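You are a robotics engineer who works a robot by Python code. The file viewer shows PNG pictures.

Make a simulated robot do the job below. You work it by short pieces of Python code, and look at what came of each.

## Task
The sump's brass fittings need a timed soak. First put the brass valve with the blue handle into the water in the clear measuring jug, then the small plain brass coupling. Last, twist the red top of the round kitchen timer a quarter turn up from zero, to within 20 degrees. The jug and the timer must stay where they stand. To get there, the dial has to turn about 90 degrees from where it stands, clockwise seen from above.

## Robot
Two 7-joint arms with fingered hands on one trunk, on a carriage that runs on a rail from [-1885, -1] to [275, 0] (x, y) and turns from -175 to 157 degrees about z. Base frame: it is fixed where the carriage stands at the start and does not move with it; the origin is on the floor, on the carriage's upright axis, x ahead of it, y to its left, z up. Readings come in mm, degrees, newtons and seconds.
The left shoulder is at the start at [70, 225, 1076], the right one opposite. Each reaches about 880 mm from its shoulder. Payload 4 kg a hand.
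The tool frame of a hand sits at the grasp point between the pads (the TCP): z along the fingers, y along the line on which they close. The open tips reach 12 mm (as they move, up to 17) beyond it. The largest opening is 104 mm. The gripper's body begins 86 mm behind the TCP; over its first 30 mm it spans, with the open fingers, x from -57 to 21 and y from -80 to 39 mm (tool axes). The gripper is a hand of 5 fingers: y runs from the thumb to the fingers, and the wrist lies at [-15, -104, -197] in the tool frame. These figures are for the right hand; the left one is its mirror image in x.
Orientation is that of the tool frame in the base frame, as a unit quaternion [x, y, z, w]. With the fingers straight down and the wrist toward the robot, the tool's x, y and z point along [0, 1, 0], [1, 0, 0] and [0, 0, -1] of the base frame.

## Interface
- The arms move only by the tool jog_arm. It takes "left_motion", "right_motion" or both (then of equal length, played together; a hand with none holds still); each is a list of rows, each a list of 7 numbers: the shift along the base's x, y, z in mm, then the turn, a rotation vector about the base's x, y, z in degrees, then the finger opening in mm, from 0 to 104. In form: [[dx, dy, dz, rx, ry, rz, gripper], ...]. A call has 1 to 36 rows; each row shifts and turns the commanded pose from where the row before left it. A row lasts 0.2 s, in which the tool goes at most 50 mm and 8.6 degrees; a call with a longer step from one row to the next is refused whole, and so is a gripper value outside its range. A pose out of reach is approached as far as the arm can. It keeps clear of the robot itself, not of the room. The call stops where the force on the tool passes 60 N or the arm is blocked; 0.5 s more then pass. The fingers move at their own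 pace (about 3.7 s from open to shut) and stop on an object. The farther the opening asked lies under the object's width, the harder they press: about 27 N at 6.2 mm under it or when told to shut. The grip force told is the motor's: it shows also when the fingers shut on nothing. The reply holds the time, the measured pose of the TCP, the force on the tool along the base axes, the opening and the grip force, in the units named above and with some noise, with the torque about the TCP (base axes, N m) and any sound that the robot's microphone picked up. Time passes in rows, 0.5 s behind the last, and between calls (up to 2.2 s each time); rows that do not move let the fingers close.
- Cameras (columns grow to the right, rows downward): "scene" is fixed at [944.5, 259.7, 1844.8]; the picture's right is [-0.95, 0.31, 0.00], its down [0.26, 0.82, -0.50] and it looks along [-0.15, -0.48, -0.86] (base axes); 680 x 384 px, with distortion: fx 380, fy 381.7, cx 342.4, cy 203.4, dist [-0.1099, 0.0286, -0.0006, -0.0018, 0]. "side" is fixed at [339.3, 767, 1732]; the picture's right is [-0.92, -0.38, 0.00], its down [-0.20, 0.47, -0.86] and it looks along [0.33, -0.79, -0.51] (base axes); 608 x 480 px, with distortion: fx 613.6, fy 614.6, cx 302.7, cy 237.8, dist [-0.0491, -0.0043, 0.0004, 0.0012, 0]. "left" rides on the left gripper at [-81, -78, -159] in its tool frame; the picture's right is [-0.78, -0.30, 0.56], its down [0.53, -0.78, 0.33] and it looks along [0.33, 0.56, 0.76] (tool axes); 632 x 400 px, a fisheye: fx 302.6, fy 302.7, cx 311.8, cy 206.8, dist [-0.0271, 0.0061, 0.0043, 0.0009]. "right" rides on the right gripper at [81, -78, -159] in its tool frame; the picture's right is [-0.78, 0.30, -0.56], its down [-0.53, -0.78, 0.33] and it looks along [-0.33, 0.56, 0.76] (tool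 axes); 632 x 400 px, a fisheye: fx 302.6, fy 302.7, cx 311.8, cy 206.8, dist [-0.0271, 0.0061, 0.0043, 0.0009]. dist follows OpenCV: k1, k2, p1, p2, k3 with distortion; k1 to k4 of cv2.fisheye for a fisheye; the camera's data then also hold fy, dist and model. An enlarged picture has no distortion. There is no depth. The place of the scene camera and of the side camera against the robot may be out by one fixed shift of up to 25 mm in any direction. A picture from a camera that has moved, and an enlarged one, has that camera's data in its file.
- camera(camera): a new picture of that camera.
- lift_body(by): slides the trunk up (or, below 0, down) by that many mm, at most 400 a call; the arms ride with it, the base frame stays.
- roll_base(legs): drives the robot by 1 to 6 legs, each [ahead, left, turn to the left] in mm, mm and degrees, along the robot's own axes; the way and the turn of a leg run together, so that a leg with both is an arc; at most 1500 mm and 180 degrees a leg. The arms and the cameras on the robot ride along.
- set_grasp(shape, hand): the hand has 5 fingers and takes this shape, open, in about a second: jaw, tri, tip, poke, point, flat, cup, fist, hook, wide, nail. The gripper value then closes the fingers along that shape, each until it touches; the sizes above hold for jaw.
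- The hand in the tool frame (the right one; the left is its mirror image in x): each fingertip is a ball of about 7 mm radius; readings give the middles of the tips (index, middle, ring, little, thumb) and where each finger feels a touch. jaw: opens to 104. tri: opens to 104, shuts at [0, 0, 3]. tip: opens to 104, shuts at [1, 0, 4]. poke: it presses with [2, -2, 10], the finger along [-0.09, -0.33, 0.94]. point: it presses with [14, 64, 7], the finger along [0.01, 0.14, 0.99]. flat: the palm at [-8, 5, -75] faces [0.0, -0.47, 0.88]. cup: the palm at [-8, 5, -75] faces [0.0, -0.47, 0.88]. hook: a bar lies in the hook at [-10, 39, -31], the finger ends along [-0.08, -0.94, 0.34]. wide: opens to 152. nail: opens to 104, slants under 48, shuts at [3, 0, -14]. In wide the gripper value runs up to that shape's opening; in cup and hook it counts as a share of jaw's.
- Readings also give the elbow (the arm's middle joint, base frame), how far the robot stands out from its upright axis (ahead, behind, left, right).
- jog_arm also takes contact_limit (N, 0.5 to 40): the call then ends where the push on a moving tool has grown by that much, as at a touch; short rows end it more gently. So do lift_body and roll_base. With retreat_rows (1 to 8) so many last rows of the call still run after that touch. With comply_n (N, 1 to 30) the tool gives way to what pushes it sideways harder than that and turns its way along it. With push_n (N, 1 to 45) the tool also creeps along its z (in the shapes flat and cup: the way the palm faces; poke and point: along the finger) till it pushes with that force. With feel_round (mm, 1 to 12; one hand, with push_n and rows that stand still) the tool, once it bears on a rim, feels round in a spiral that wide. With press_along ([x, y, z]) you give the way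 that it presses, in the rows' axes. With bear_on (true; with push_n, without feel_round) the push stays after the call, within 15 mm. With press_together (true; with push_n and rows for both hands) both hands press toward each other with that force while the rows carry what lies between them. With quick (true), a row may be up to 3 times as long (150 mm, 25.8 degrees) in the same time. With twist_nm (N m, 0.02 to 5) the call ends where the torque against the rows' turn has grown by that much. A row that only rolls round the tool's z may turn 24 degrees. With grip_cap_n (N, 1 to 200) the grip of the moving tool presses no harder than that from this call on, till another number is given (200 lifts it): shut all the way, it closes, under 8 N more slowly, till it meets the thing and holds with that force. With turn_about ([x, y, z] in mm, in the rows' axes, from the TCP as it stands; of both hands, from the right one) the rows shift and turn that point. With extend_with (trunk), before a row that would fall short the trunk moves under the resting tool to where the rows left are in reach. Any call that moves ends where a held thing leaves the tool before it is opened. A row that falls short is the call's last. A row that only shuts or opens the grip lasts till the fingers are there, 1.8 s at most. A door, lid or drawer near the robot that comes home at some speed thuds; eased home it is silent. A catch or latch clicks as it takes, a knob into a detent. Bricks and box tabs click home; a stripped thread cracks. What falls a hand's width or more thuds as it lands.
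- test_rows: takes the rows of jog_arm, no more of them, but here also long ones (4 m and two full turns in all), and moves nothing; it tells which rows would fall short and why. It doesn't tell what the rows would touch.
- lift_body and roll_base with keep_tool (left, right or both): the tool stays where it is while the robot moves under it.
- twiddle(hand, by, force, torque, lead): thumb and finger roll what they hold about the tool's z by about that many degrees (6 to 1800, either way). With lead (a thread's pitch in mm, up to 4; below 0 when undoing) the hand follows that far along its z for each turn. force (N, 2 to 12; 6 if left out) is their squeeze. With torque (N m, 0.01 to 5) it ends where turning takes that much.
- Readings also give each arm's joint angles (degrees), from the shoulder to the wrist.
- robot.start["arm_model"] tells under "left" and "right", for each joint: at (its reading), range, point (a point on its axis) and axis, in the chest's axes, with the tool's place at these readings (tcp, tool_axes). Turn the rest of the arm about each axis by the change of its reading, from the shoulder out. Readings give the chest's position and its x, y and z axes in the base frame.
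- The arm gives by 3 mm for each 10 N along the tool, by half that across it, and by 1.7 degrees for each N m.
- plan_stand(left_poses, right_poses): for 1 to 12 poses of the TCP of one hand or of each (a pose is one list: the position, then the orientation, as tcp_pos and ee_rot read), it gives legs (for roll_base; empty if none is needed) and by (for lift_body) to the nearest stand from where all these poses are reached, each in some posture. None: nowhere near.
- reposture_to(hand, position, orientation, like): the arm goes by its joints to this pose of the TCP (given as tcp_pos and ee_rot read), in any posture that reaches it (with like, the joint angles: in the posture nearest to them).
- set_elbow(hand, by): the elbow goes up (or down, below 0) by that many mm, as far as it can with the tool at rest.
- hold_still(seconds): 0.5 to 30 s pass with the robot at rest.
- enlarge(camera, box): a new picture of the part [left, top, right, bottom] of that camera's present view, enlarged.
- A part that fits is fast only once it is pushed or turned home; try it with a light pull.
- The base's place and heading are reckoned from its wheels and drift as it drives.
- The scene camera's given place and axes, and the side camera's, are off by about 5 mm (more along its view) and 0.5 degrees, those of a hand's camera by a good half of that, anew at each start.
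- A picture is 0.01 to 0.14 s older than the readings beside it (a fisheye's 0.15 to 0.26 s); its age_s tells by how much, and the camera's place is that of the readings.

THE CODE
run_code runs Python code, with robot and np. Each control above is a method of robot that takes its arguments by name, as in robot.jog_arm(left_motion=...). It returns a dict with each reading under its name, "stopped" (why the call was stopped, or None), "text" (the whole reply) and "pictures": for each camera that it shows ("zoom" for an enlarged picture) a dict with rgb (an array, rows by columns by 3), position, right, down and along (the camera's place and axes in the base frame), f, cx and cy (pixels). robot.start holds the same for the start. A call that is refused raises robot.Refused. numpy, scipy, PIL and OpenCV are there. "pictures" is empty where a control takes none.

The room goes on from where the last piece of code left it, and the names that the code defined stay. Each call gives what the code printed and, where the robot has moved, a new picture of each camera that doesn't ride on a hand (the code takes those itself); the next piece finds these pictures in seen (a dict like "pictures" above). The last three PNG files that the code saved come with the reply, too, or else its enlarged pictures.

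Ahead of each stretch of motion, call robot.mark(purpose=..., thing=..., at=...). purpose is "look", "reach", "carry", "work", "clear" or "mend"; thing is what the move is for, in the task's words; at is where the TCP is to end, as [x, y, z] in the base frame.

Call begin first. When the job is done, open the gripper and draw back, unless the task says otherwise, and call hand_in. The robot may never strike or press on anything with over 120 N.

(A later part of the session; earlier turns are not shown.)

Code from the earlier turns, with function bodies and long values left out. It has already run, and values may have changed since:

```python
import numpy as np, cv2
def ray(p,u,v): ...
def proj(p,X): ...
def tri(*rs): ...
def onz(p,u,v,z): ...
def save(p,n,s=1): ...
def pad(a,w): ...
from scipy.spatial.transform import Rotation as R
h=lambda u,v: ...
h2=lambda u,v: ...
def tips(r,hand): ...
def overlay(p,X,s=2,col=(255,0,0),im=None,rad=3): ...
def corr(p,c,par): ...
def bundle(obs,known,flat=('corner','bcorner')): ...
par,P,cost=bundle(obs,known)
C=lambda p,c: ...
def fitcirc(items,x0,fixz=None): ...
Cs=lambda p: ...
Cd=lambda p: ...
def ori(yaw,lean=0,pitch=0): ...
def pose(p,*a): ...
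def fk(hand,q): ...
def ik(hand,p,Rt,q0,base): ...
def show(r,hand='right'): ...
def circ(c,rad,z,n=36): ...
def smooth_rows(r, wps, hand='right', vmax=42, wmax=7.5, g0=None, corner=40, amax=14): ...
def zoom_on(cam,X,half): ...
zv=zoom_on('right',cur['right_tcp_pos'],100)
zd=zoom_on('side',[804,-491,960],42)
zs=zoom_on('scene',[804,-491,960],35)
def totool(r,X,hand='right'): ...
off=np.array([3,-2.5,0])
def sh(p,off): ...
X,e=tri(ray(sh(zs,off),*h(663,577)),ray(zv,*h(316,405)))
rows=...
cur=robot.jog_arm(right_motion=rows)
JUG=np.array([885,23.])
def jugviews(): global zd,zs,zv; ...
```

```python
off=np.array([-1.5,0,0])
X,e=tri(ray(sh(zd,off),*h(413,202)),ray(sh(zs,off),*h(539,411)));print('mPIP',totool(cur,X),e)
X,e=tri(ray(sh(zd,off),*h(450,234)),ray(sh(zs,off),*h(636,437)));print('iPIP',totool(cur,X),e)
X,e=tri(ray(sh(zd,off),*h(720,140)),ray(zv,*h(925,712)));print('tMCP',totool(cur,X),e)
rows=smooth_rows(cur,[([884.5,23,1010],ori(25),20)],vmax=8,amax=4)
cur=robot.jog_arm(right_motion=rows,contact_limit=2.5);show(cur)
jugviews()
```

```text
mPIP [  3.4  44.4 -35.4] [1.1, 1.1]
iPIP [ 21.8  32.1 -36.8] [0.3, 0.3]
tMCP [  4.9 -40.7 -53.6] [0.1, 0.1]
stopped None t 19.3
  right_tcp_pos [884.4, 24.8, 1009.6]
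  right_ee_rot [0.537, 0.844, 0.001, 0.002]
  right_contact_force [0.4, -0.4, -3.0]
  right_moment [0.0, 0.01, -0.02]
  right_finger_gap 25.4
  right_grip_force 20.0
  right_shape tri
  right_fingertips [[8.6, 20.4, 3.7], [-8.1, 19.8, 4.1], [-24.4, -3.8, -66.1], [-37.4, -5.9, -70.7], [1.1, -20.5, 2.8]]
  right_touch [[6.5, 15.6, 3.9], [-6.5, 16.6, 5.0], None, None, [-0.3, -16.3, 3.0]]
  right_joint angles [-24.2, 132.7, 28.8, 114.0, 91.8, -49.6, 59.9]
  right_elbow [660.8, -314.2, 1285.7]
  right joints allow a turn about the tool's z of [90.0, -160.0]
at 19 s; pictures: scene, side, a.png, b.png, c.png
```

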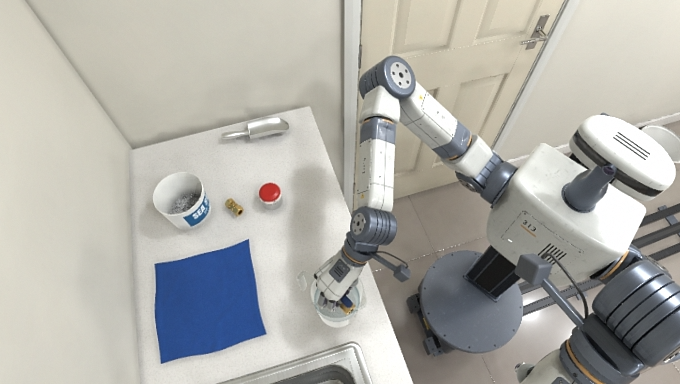

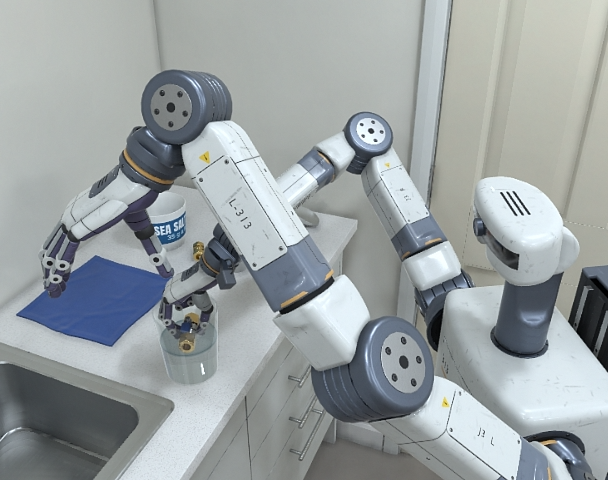

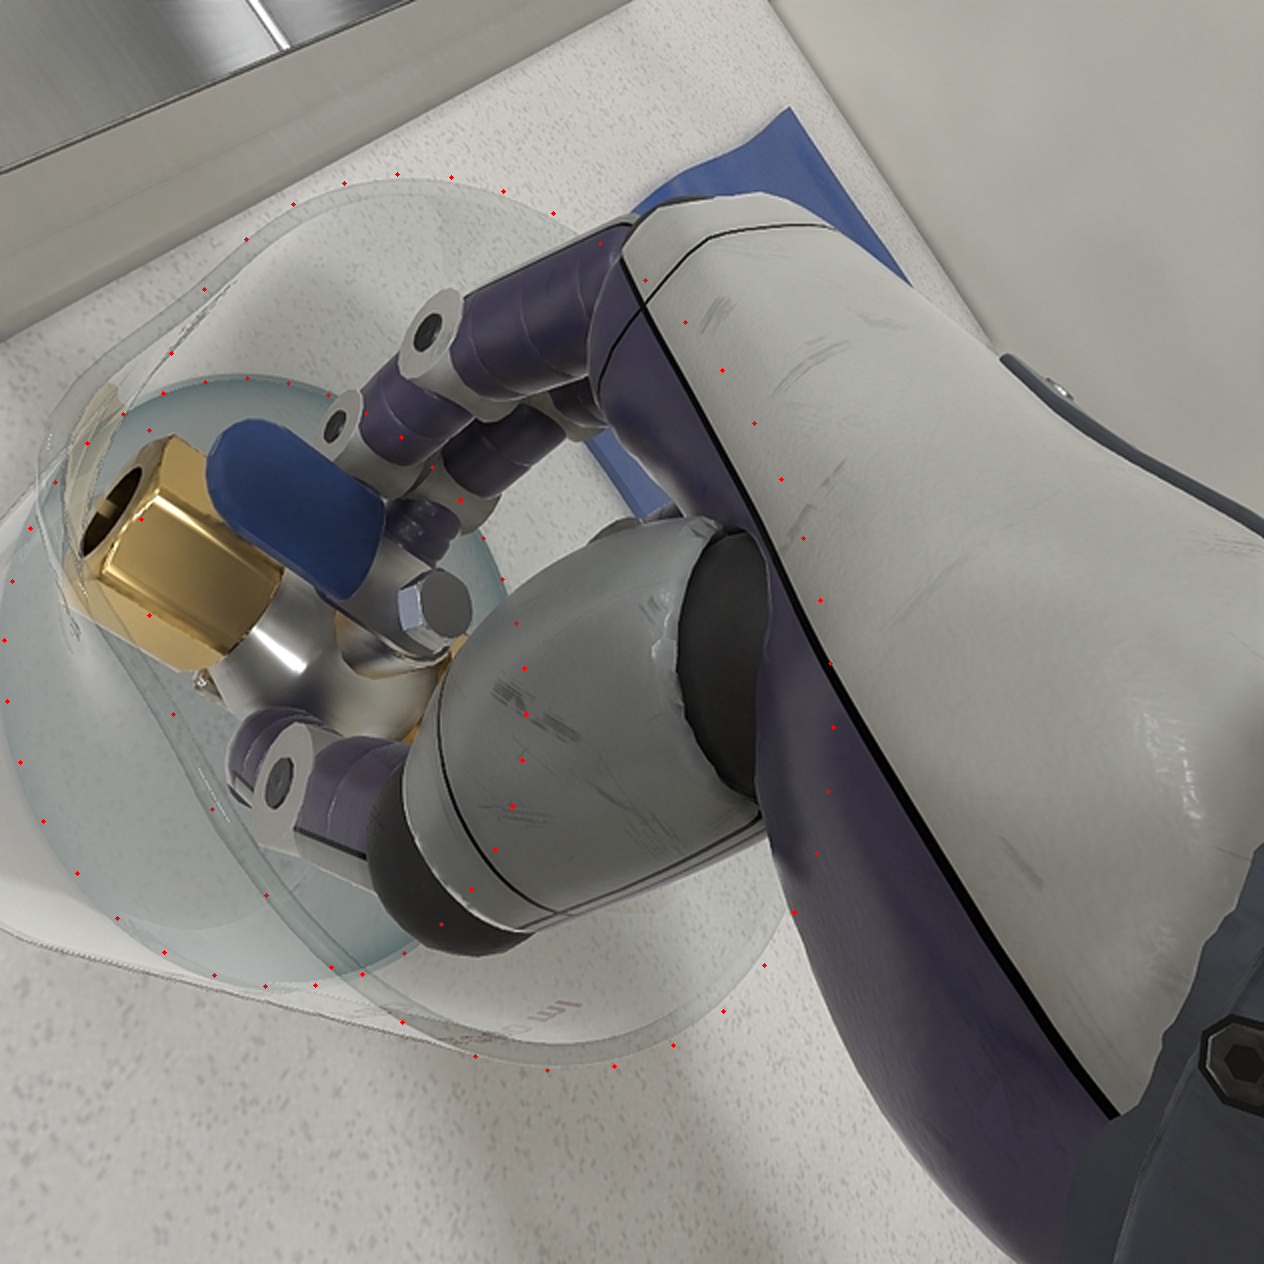

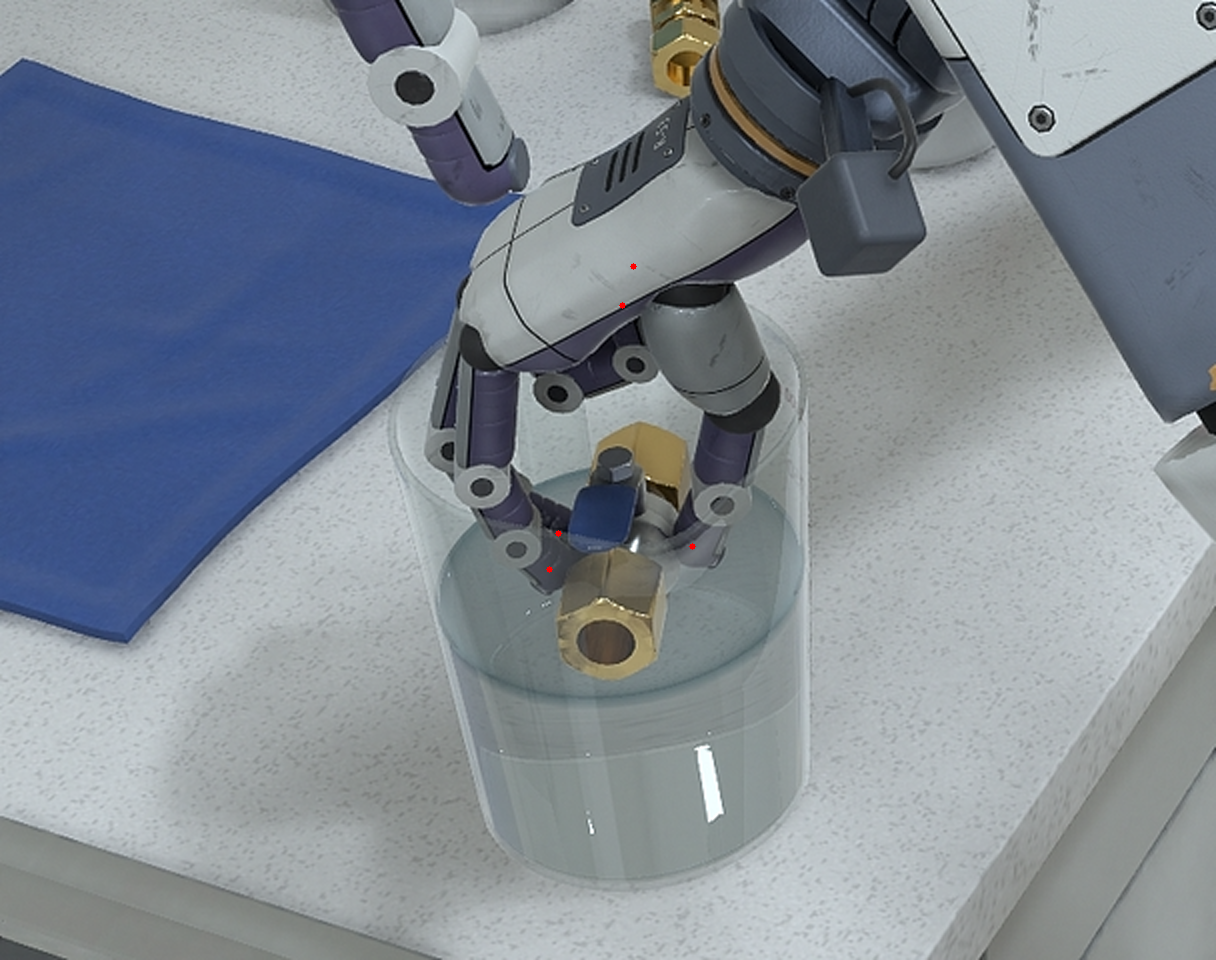

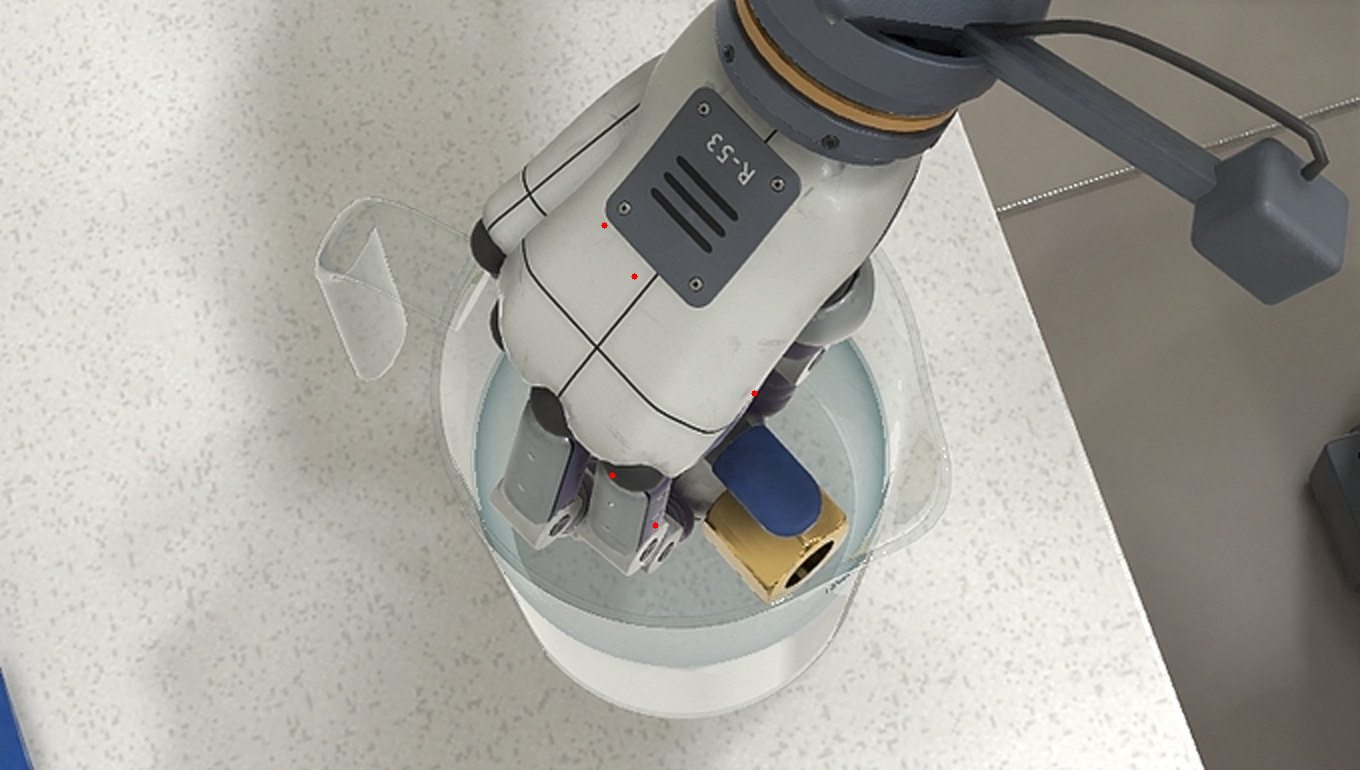

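```python
robot.mark(purpose='clear',thing='brass valve with the blue handle',at=[885,23,1100])
cur=robot.jog_arm(right_motion=[[0,0,0,0,0,0,36]]);show(cur)
print([l for l in cur['text'].split('\n') if 'sound' in l or 'hear' in l])
jugviews()
```

```text
stopped None t 20.6
  left_mean force [-0.05, 0.05, 0.03]
  right_tcp_pos [884.8, 24.1, 1010.1]
  right_ee_rot [0.537, 0.844, 0.001, 0.002]
  right_contact_force [1.1, 0.7, -0.2]
  right_mean force [0.29, -0.08, -0.9]
  right_moment [0.01, -0.01, 0.01]
  right_finger_gap 36.3
  right_grip_force 0.1
  right_shape tri
  right_fingertips [[8.8, 24.6, 4.2], [-8.2, 25.8, 4.4], [-24.6, -5.9, -56.7], [-36.5, -8.2, -63.2], [-0.5, -26.9, 3.5]]
  right_joint angles [-24.2, 132.8, 28.8, 113.9, 91.9, -49.7, 59.8]
  right_elbow [662.4, -315.7, 1286.2]
  right joints allow a turn about the tool's z of [90.0, -160.0]
[]
at 21 s; pictures: scene, side, a.png, b.png, c.png
```

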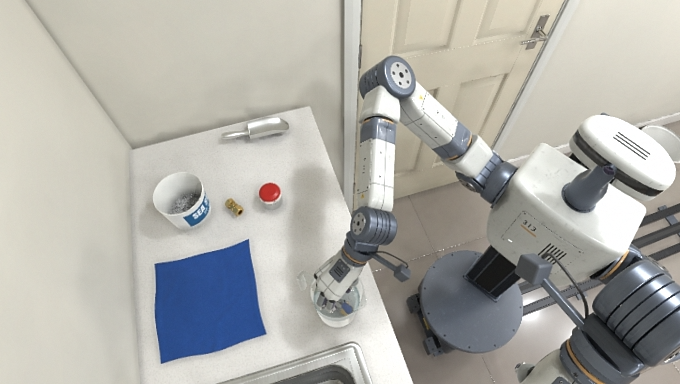

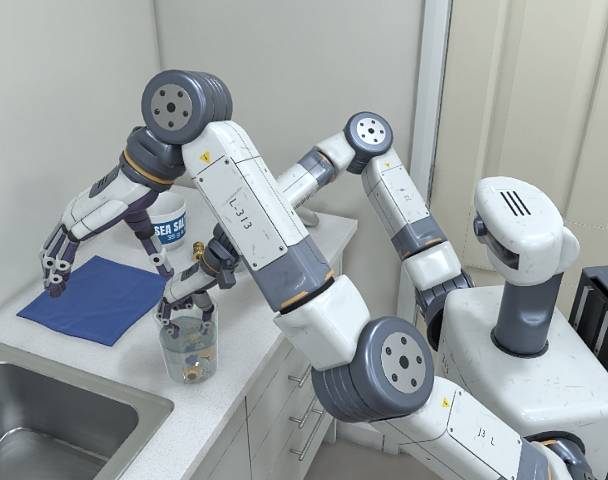

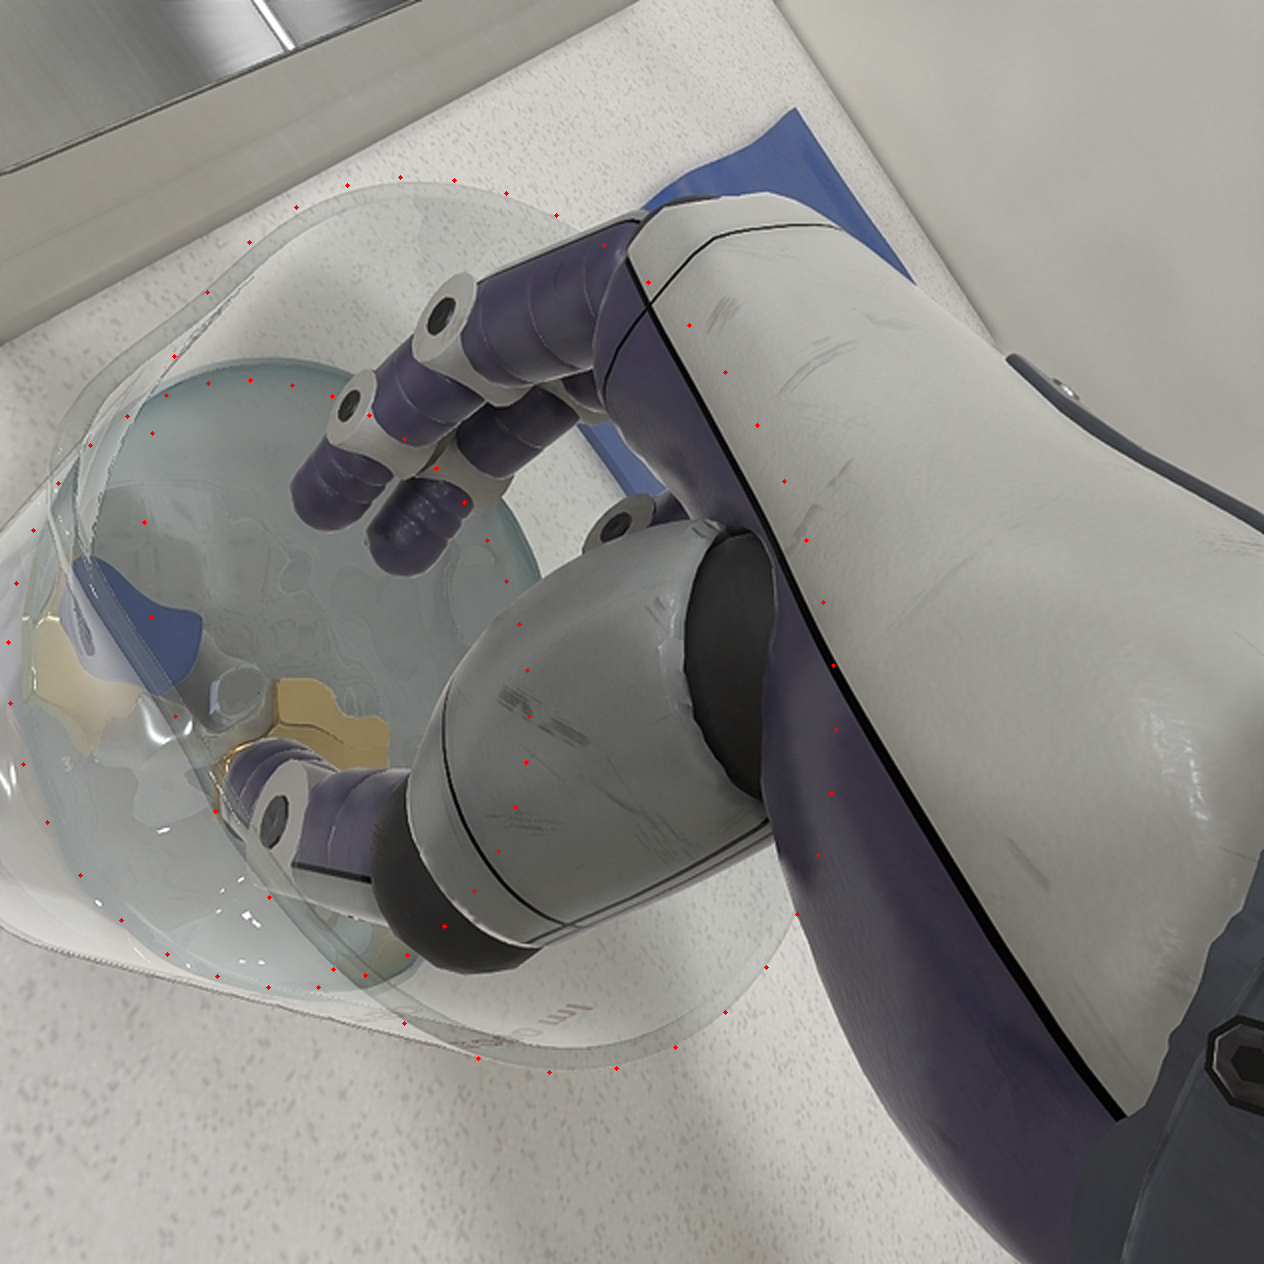

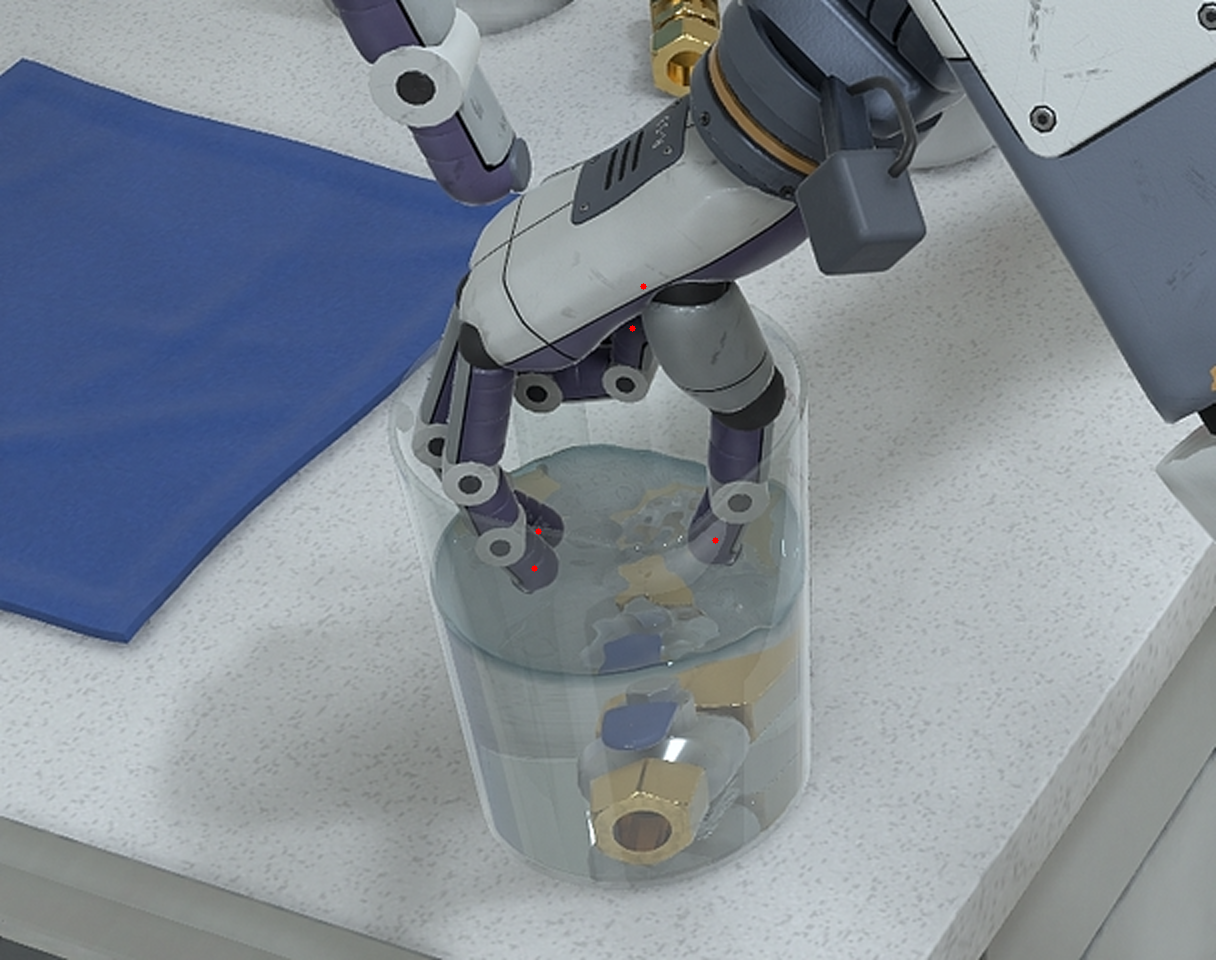

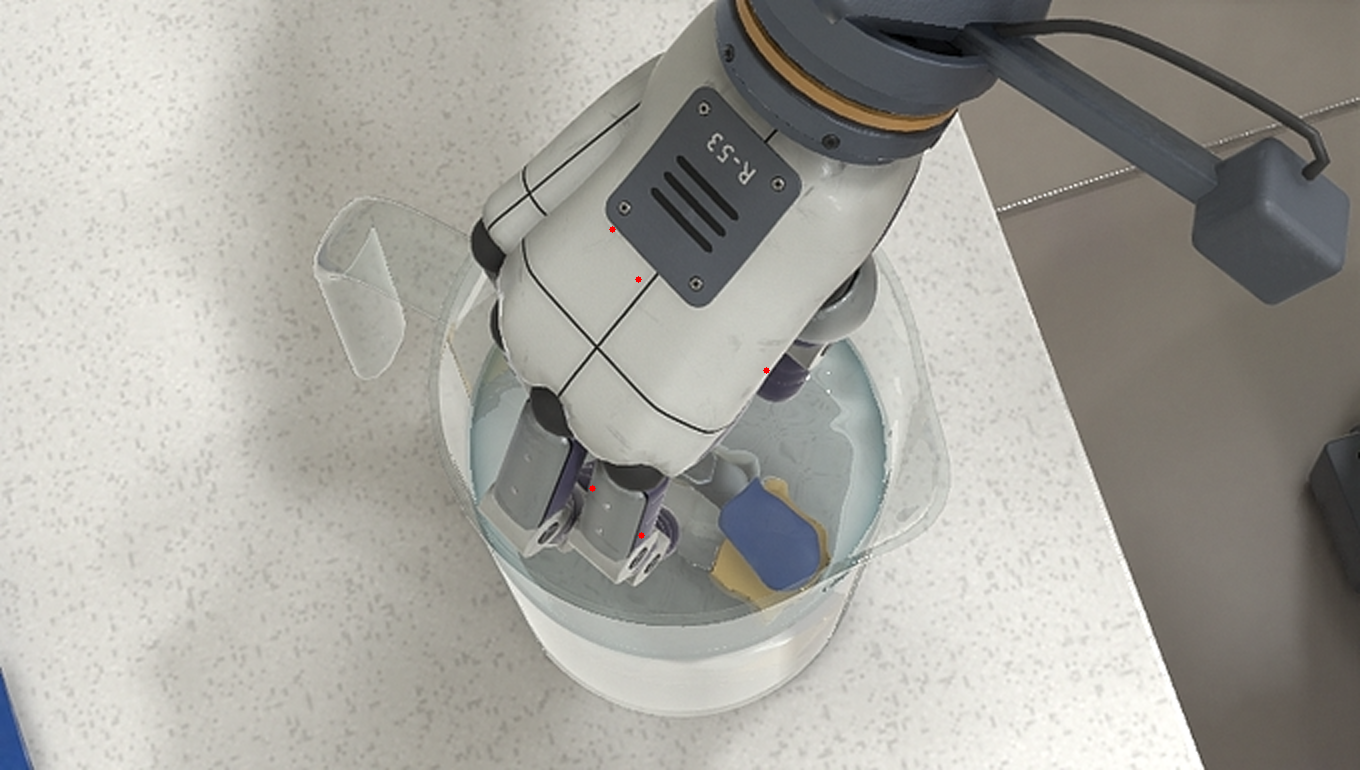

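```python
OC=ori(32,-10)
rows=smooth_rows(cur,[([884,23,1080],ori(25),36),([884,23,1115],ori(25),36),([1055,-295,1090],OC,46),([1077,-327,985],OC,46)],g0=36,vmax=40,amax=11,corner=32)
print(len(rows),robot.test_rows(right_motion=rows+[[4,-4,-27,0,0,0,46]]*2)['text'])
pp=(np.cumsum(np.array(rows)[:,:3],0)+cur['right_tcp_pos']).round(1);print(pp[:7])
```

```text
18 every row is in reach
right fingertips at the last pose, as now bent (base frame): [[1102.0, -315.0, 925.0], [1112.0, -329.0, 928.0], [1088.0, -351.0, 991.0], [1093.0, -360.0, 999.0], [1064.0, -349.0, 928.0]]
[[ 884.7   23.9 1020.5]
 [ 884.4   23.6 1041.3]
 [ 884.1   23.2 1072.5]
 [ 886.    19.2 1105.7]
 [ 899.7   -6.2 1112.6]
 [ 917.5  -39.4 1110.1]
 [ 935.4  -72.6 1107.5]]
at 21 s; pictures: scene, side
```

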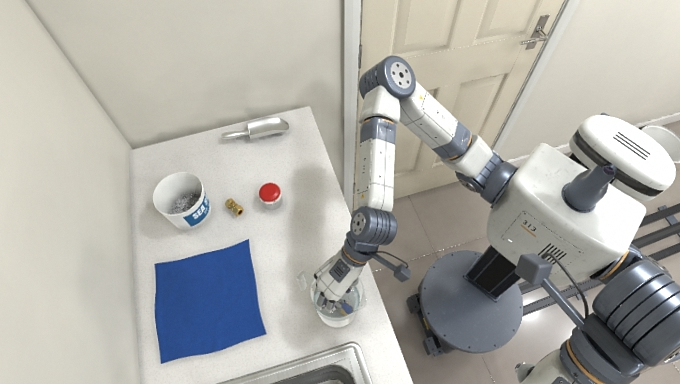

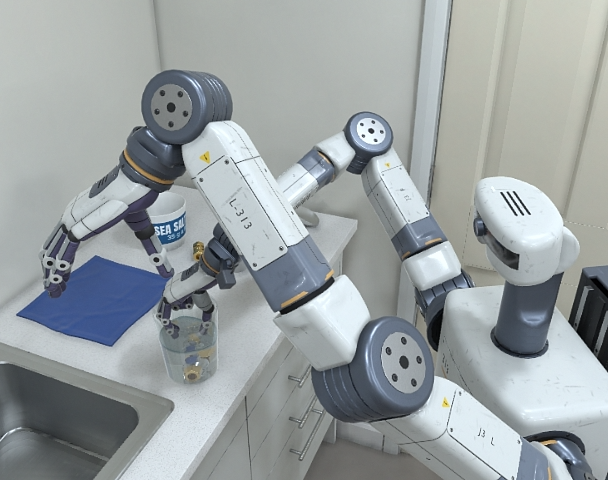

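```python
rows[0][0]-=.7;rows[0][1]-=.4;rows[5][0]+=.7;rows[5][1]+=.4
robot.mark(purpose='reach',thing='small plain brass coupling',at=[1085,-335,932])
cur=robot.jog_arm(right_motion=rows);show(cur)
CP=np.array([P['chole'],[1070.8,-315.3,941.4],[1095.6,-355.2,943.6]])
zv=zoom_on('right',[1083,-335,935],80)
save(overlay(zv,np.vstack([CP,tips(cur,'right')])),'a.png')
zs=zoom_on('scene',[1090,-335,980],42);save(overlay(zs,tips(cur,'right')),'b.png')
zd=zoom_on('side',[1083,-335,980],50);save(overlay(zd,tips(cur,'right')),'c.png')
```

```text
stopped None t 24.6
  right_tcp_pos [1078.7, -326.4, 984.4]
  right_ee_rot [0.483, 0.871, -0.042, 0.073]
  right_contact_force [-1.2, 0.1, -0.6]
  right_moment [-0.02, 0.0, -0.01]
  right_finger_gap 46.0
  right_grip_force 0.0
  right_shape tri
  right_fingertips [[9.8, 30.0, 3.7], [-8.7, 29.8, 4.1], [-24.6, -7.2, -55.7], [-35.6, -9.3, -61.7], [-0.5, -31.0, 3.2]]
  right_joint angles [-28.9, 105.6, 27.4, 64.0, 108.9, -56.3, -25.1]
  right_elbow [664.4, -411.2, 1156.5]
  right joints allow a turn about the tool's z of [140.0, -40.0]
at 25 s; pictures: scene, side, a.png, b.png, c.png
```

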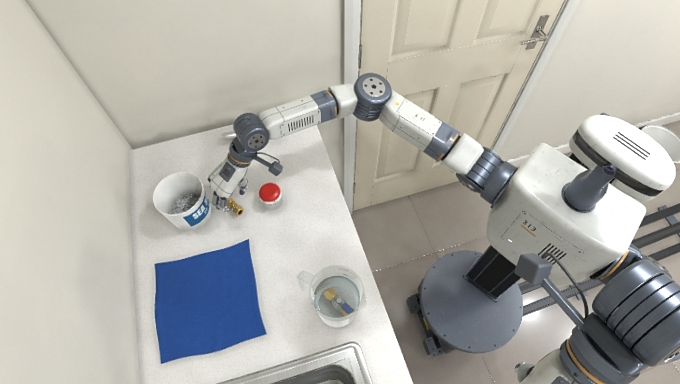

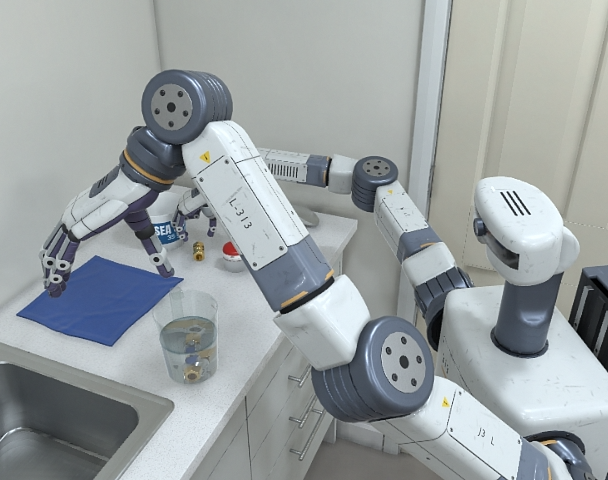

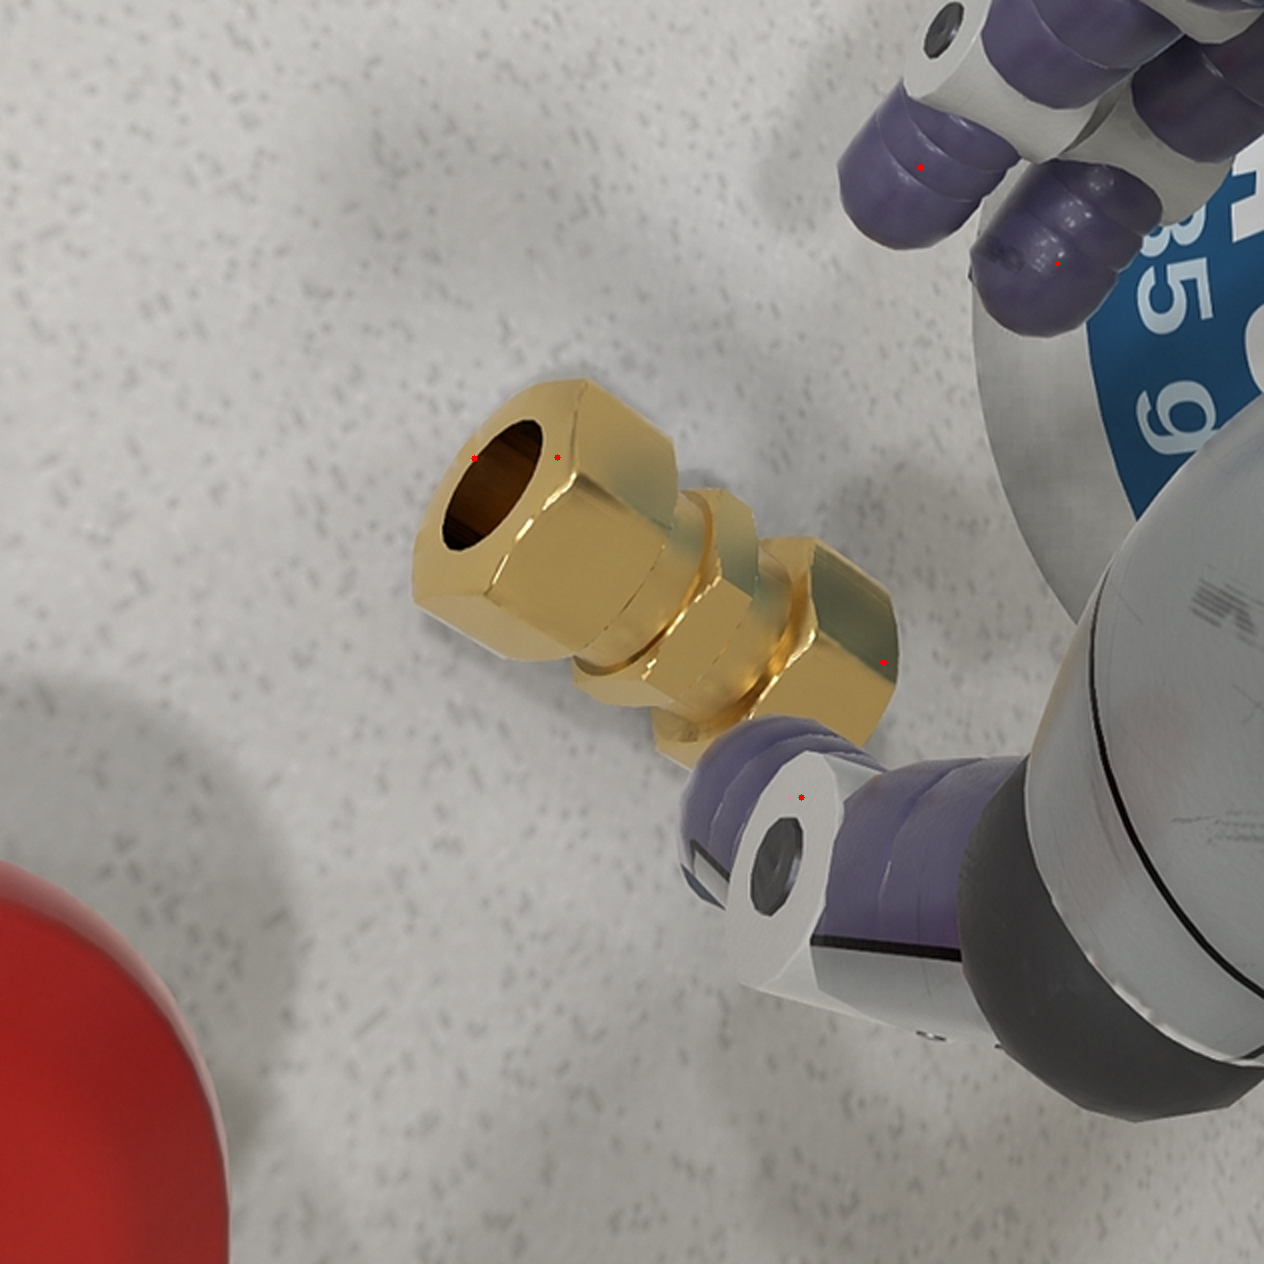

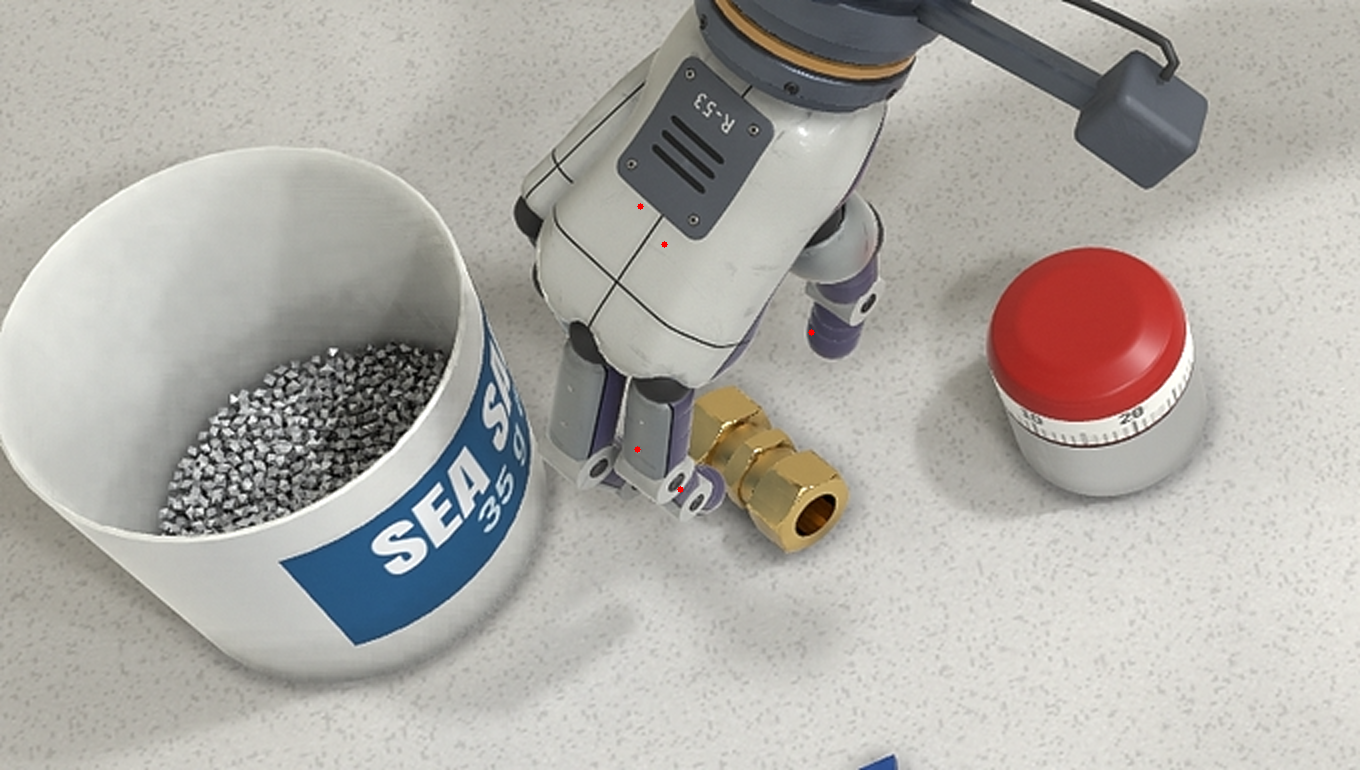

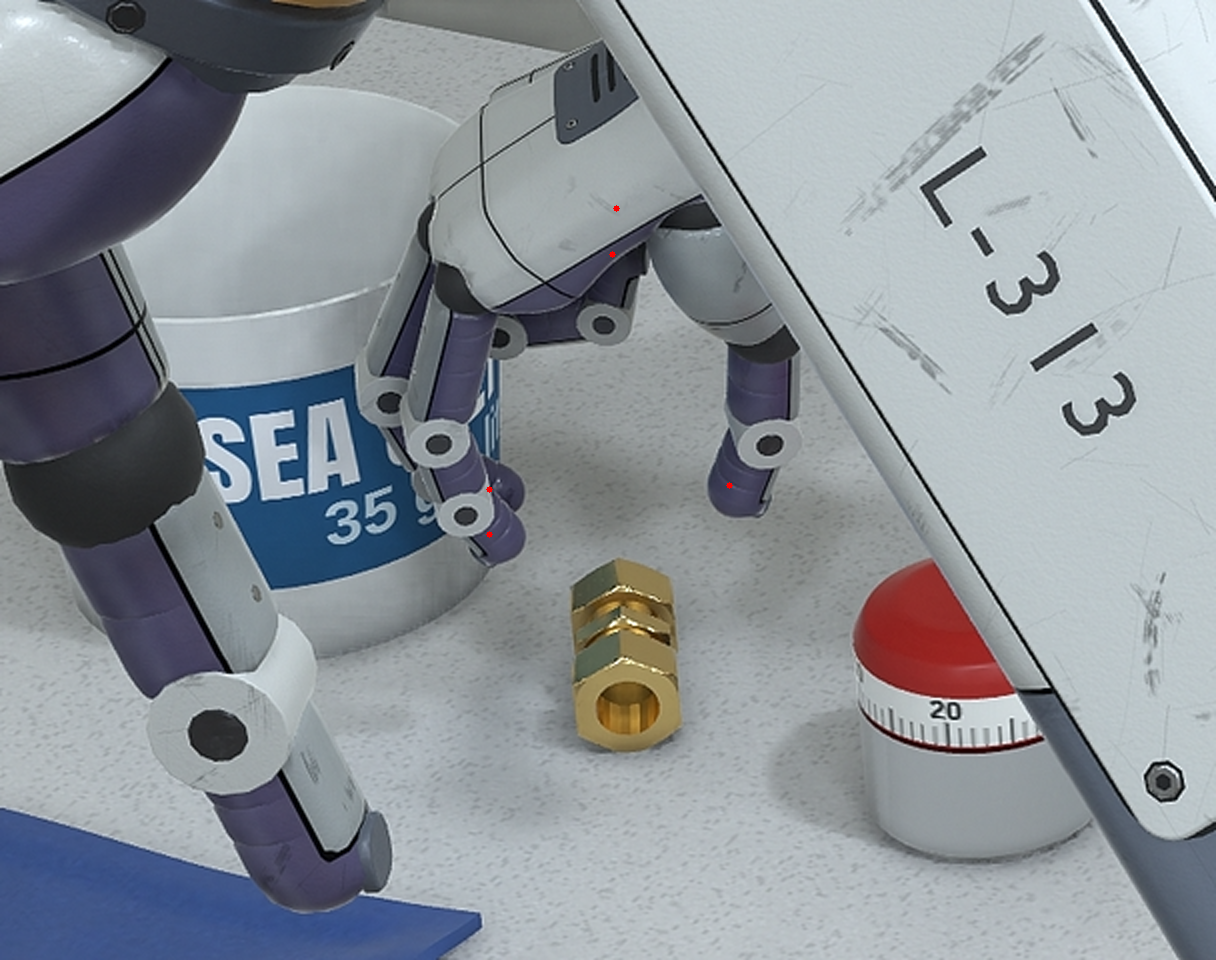

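```python
a=onz(zv,*h(575,474),943);b=onz(zv,*h(897,683),943);print(a,b,(a+b)/2,onz(zv,*h(493,485),928.5))
ztm=zoom_on('right',[974,-329,960],80);save(overlay(ztm,circ([974.2,-329],31,963)),'c.png')
ctr=(a+b)[:2]/2+np.array([1,0])
assert np.linalg.norm(ctr-[1085,-338])<4
rows=smooth_rows(cur,[([ctr[0]-.5,ctr[1]+.7,932.5],OC,42)],g0=46,vmax=14,amax=7)
cur=robot.jog_arm(right_motion=rows);show(cur)
if cur['stopped'] is None and np.linalg.norm(cur['right_contact_force'])<3:
    cur=robot.jog_arm(right_motion=[[0,0,0,0,0,0,14]],grip_cap_n=14);show(cur)
zv=zoom_on('right',cur['right_tcp_pos'],100)
save(overlay(zv,tips(cur,'right')),'a.png')
zd=zoom_on('side',[1083,-335,960],50);save(zd,'b.png',2)
```

```text
[1070.8 -317.5  943. ] [1096.7 -358.5  943. ] [1083.75 -338.    943.  ] [1070.1 -316.7  928.5]
stopped None t 26.0
  right_tcp_pos [1083.7, -338.9, 931.2]
  right_ee_rot [0.483, 0.871, -0.042, 0.077]
  right_contact_force [-0.3, -0.5, 0.2]
  right_moment [0.0, -0.03, -0.01]
  right_finger_gap 43.4
  right_grip_force 0.0
  right_shape tri
  right_fingertips [[9.2, 28.0, 4.4], [-9.0, 28.7, 4.3], [-24.6, -7.2, -55.7], [-36.3, -7.7, -61.7], [-0.4, -28.4, 2.8]]
  right_joint angles [-35.0, 103.6, 27.0, 63.5, 110.9, -49.5, -27.9]
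  right_elbow [664.6, -413.3, 1139.6]
  right joints allow a turn about the tool's z of [140.0, -40.0]
stopped None t 27.1
  left_mean force [-0.18, 0.17, 0.01]
  right_tcp_pos [1083.6, -337.2, 932.3]
  right_ee_rot [0.483, 0.871, -0.043, 0.078]
  right_contact_force [0.9, -0.6, 2.0]
  right_mean force [-0.2, -0.06, 0.46]
  right_moment [0.03, -0.02, 0.0]
  right_finger_gap 22.1
  right_grip_force 9.9
  right_shape tri
  right_fingertips [[9.0, 17.1, 4.5], [-9.1, 14.0, 2.5], [-25.5, -7.9, -60.1], [-35.9, -7.4, -65.7], [0.1, -15.5, 1.9]]
  right_touch [[8.8, 12.6, 6.8], [-8.1, 8.8, 4.5], None, None, [0.3, -11.7, 5.3]]
  right_joint angles [-34.9, 103.6, 27.0, 63.6, 110.9, -49.6, -27.9]
  right_elbow [667.6, -416.6, 1138.1]
  right joints allow a turn about the tool's z of [140.0, -40.0]
at 27 s; pictures: scene, side, c.png, a.png, b.png
```

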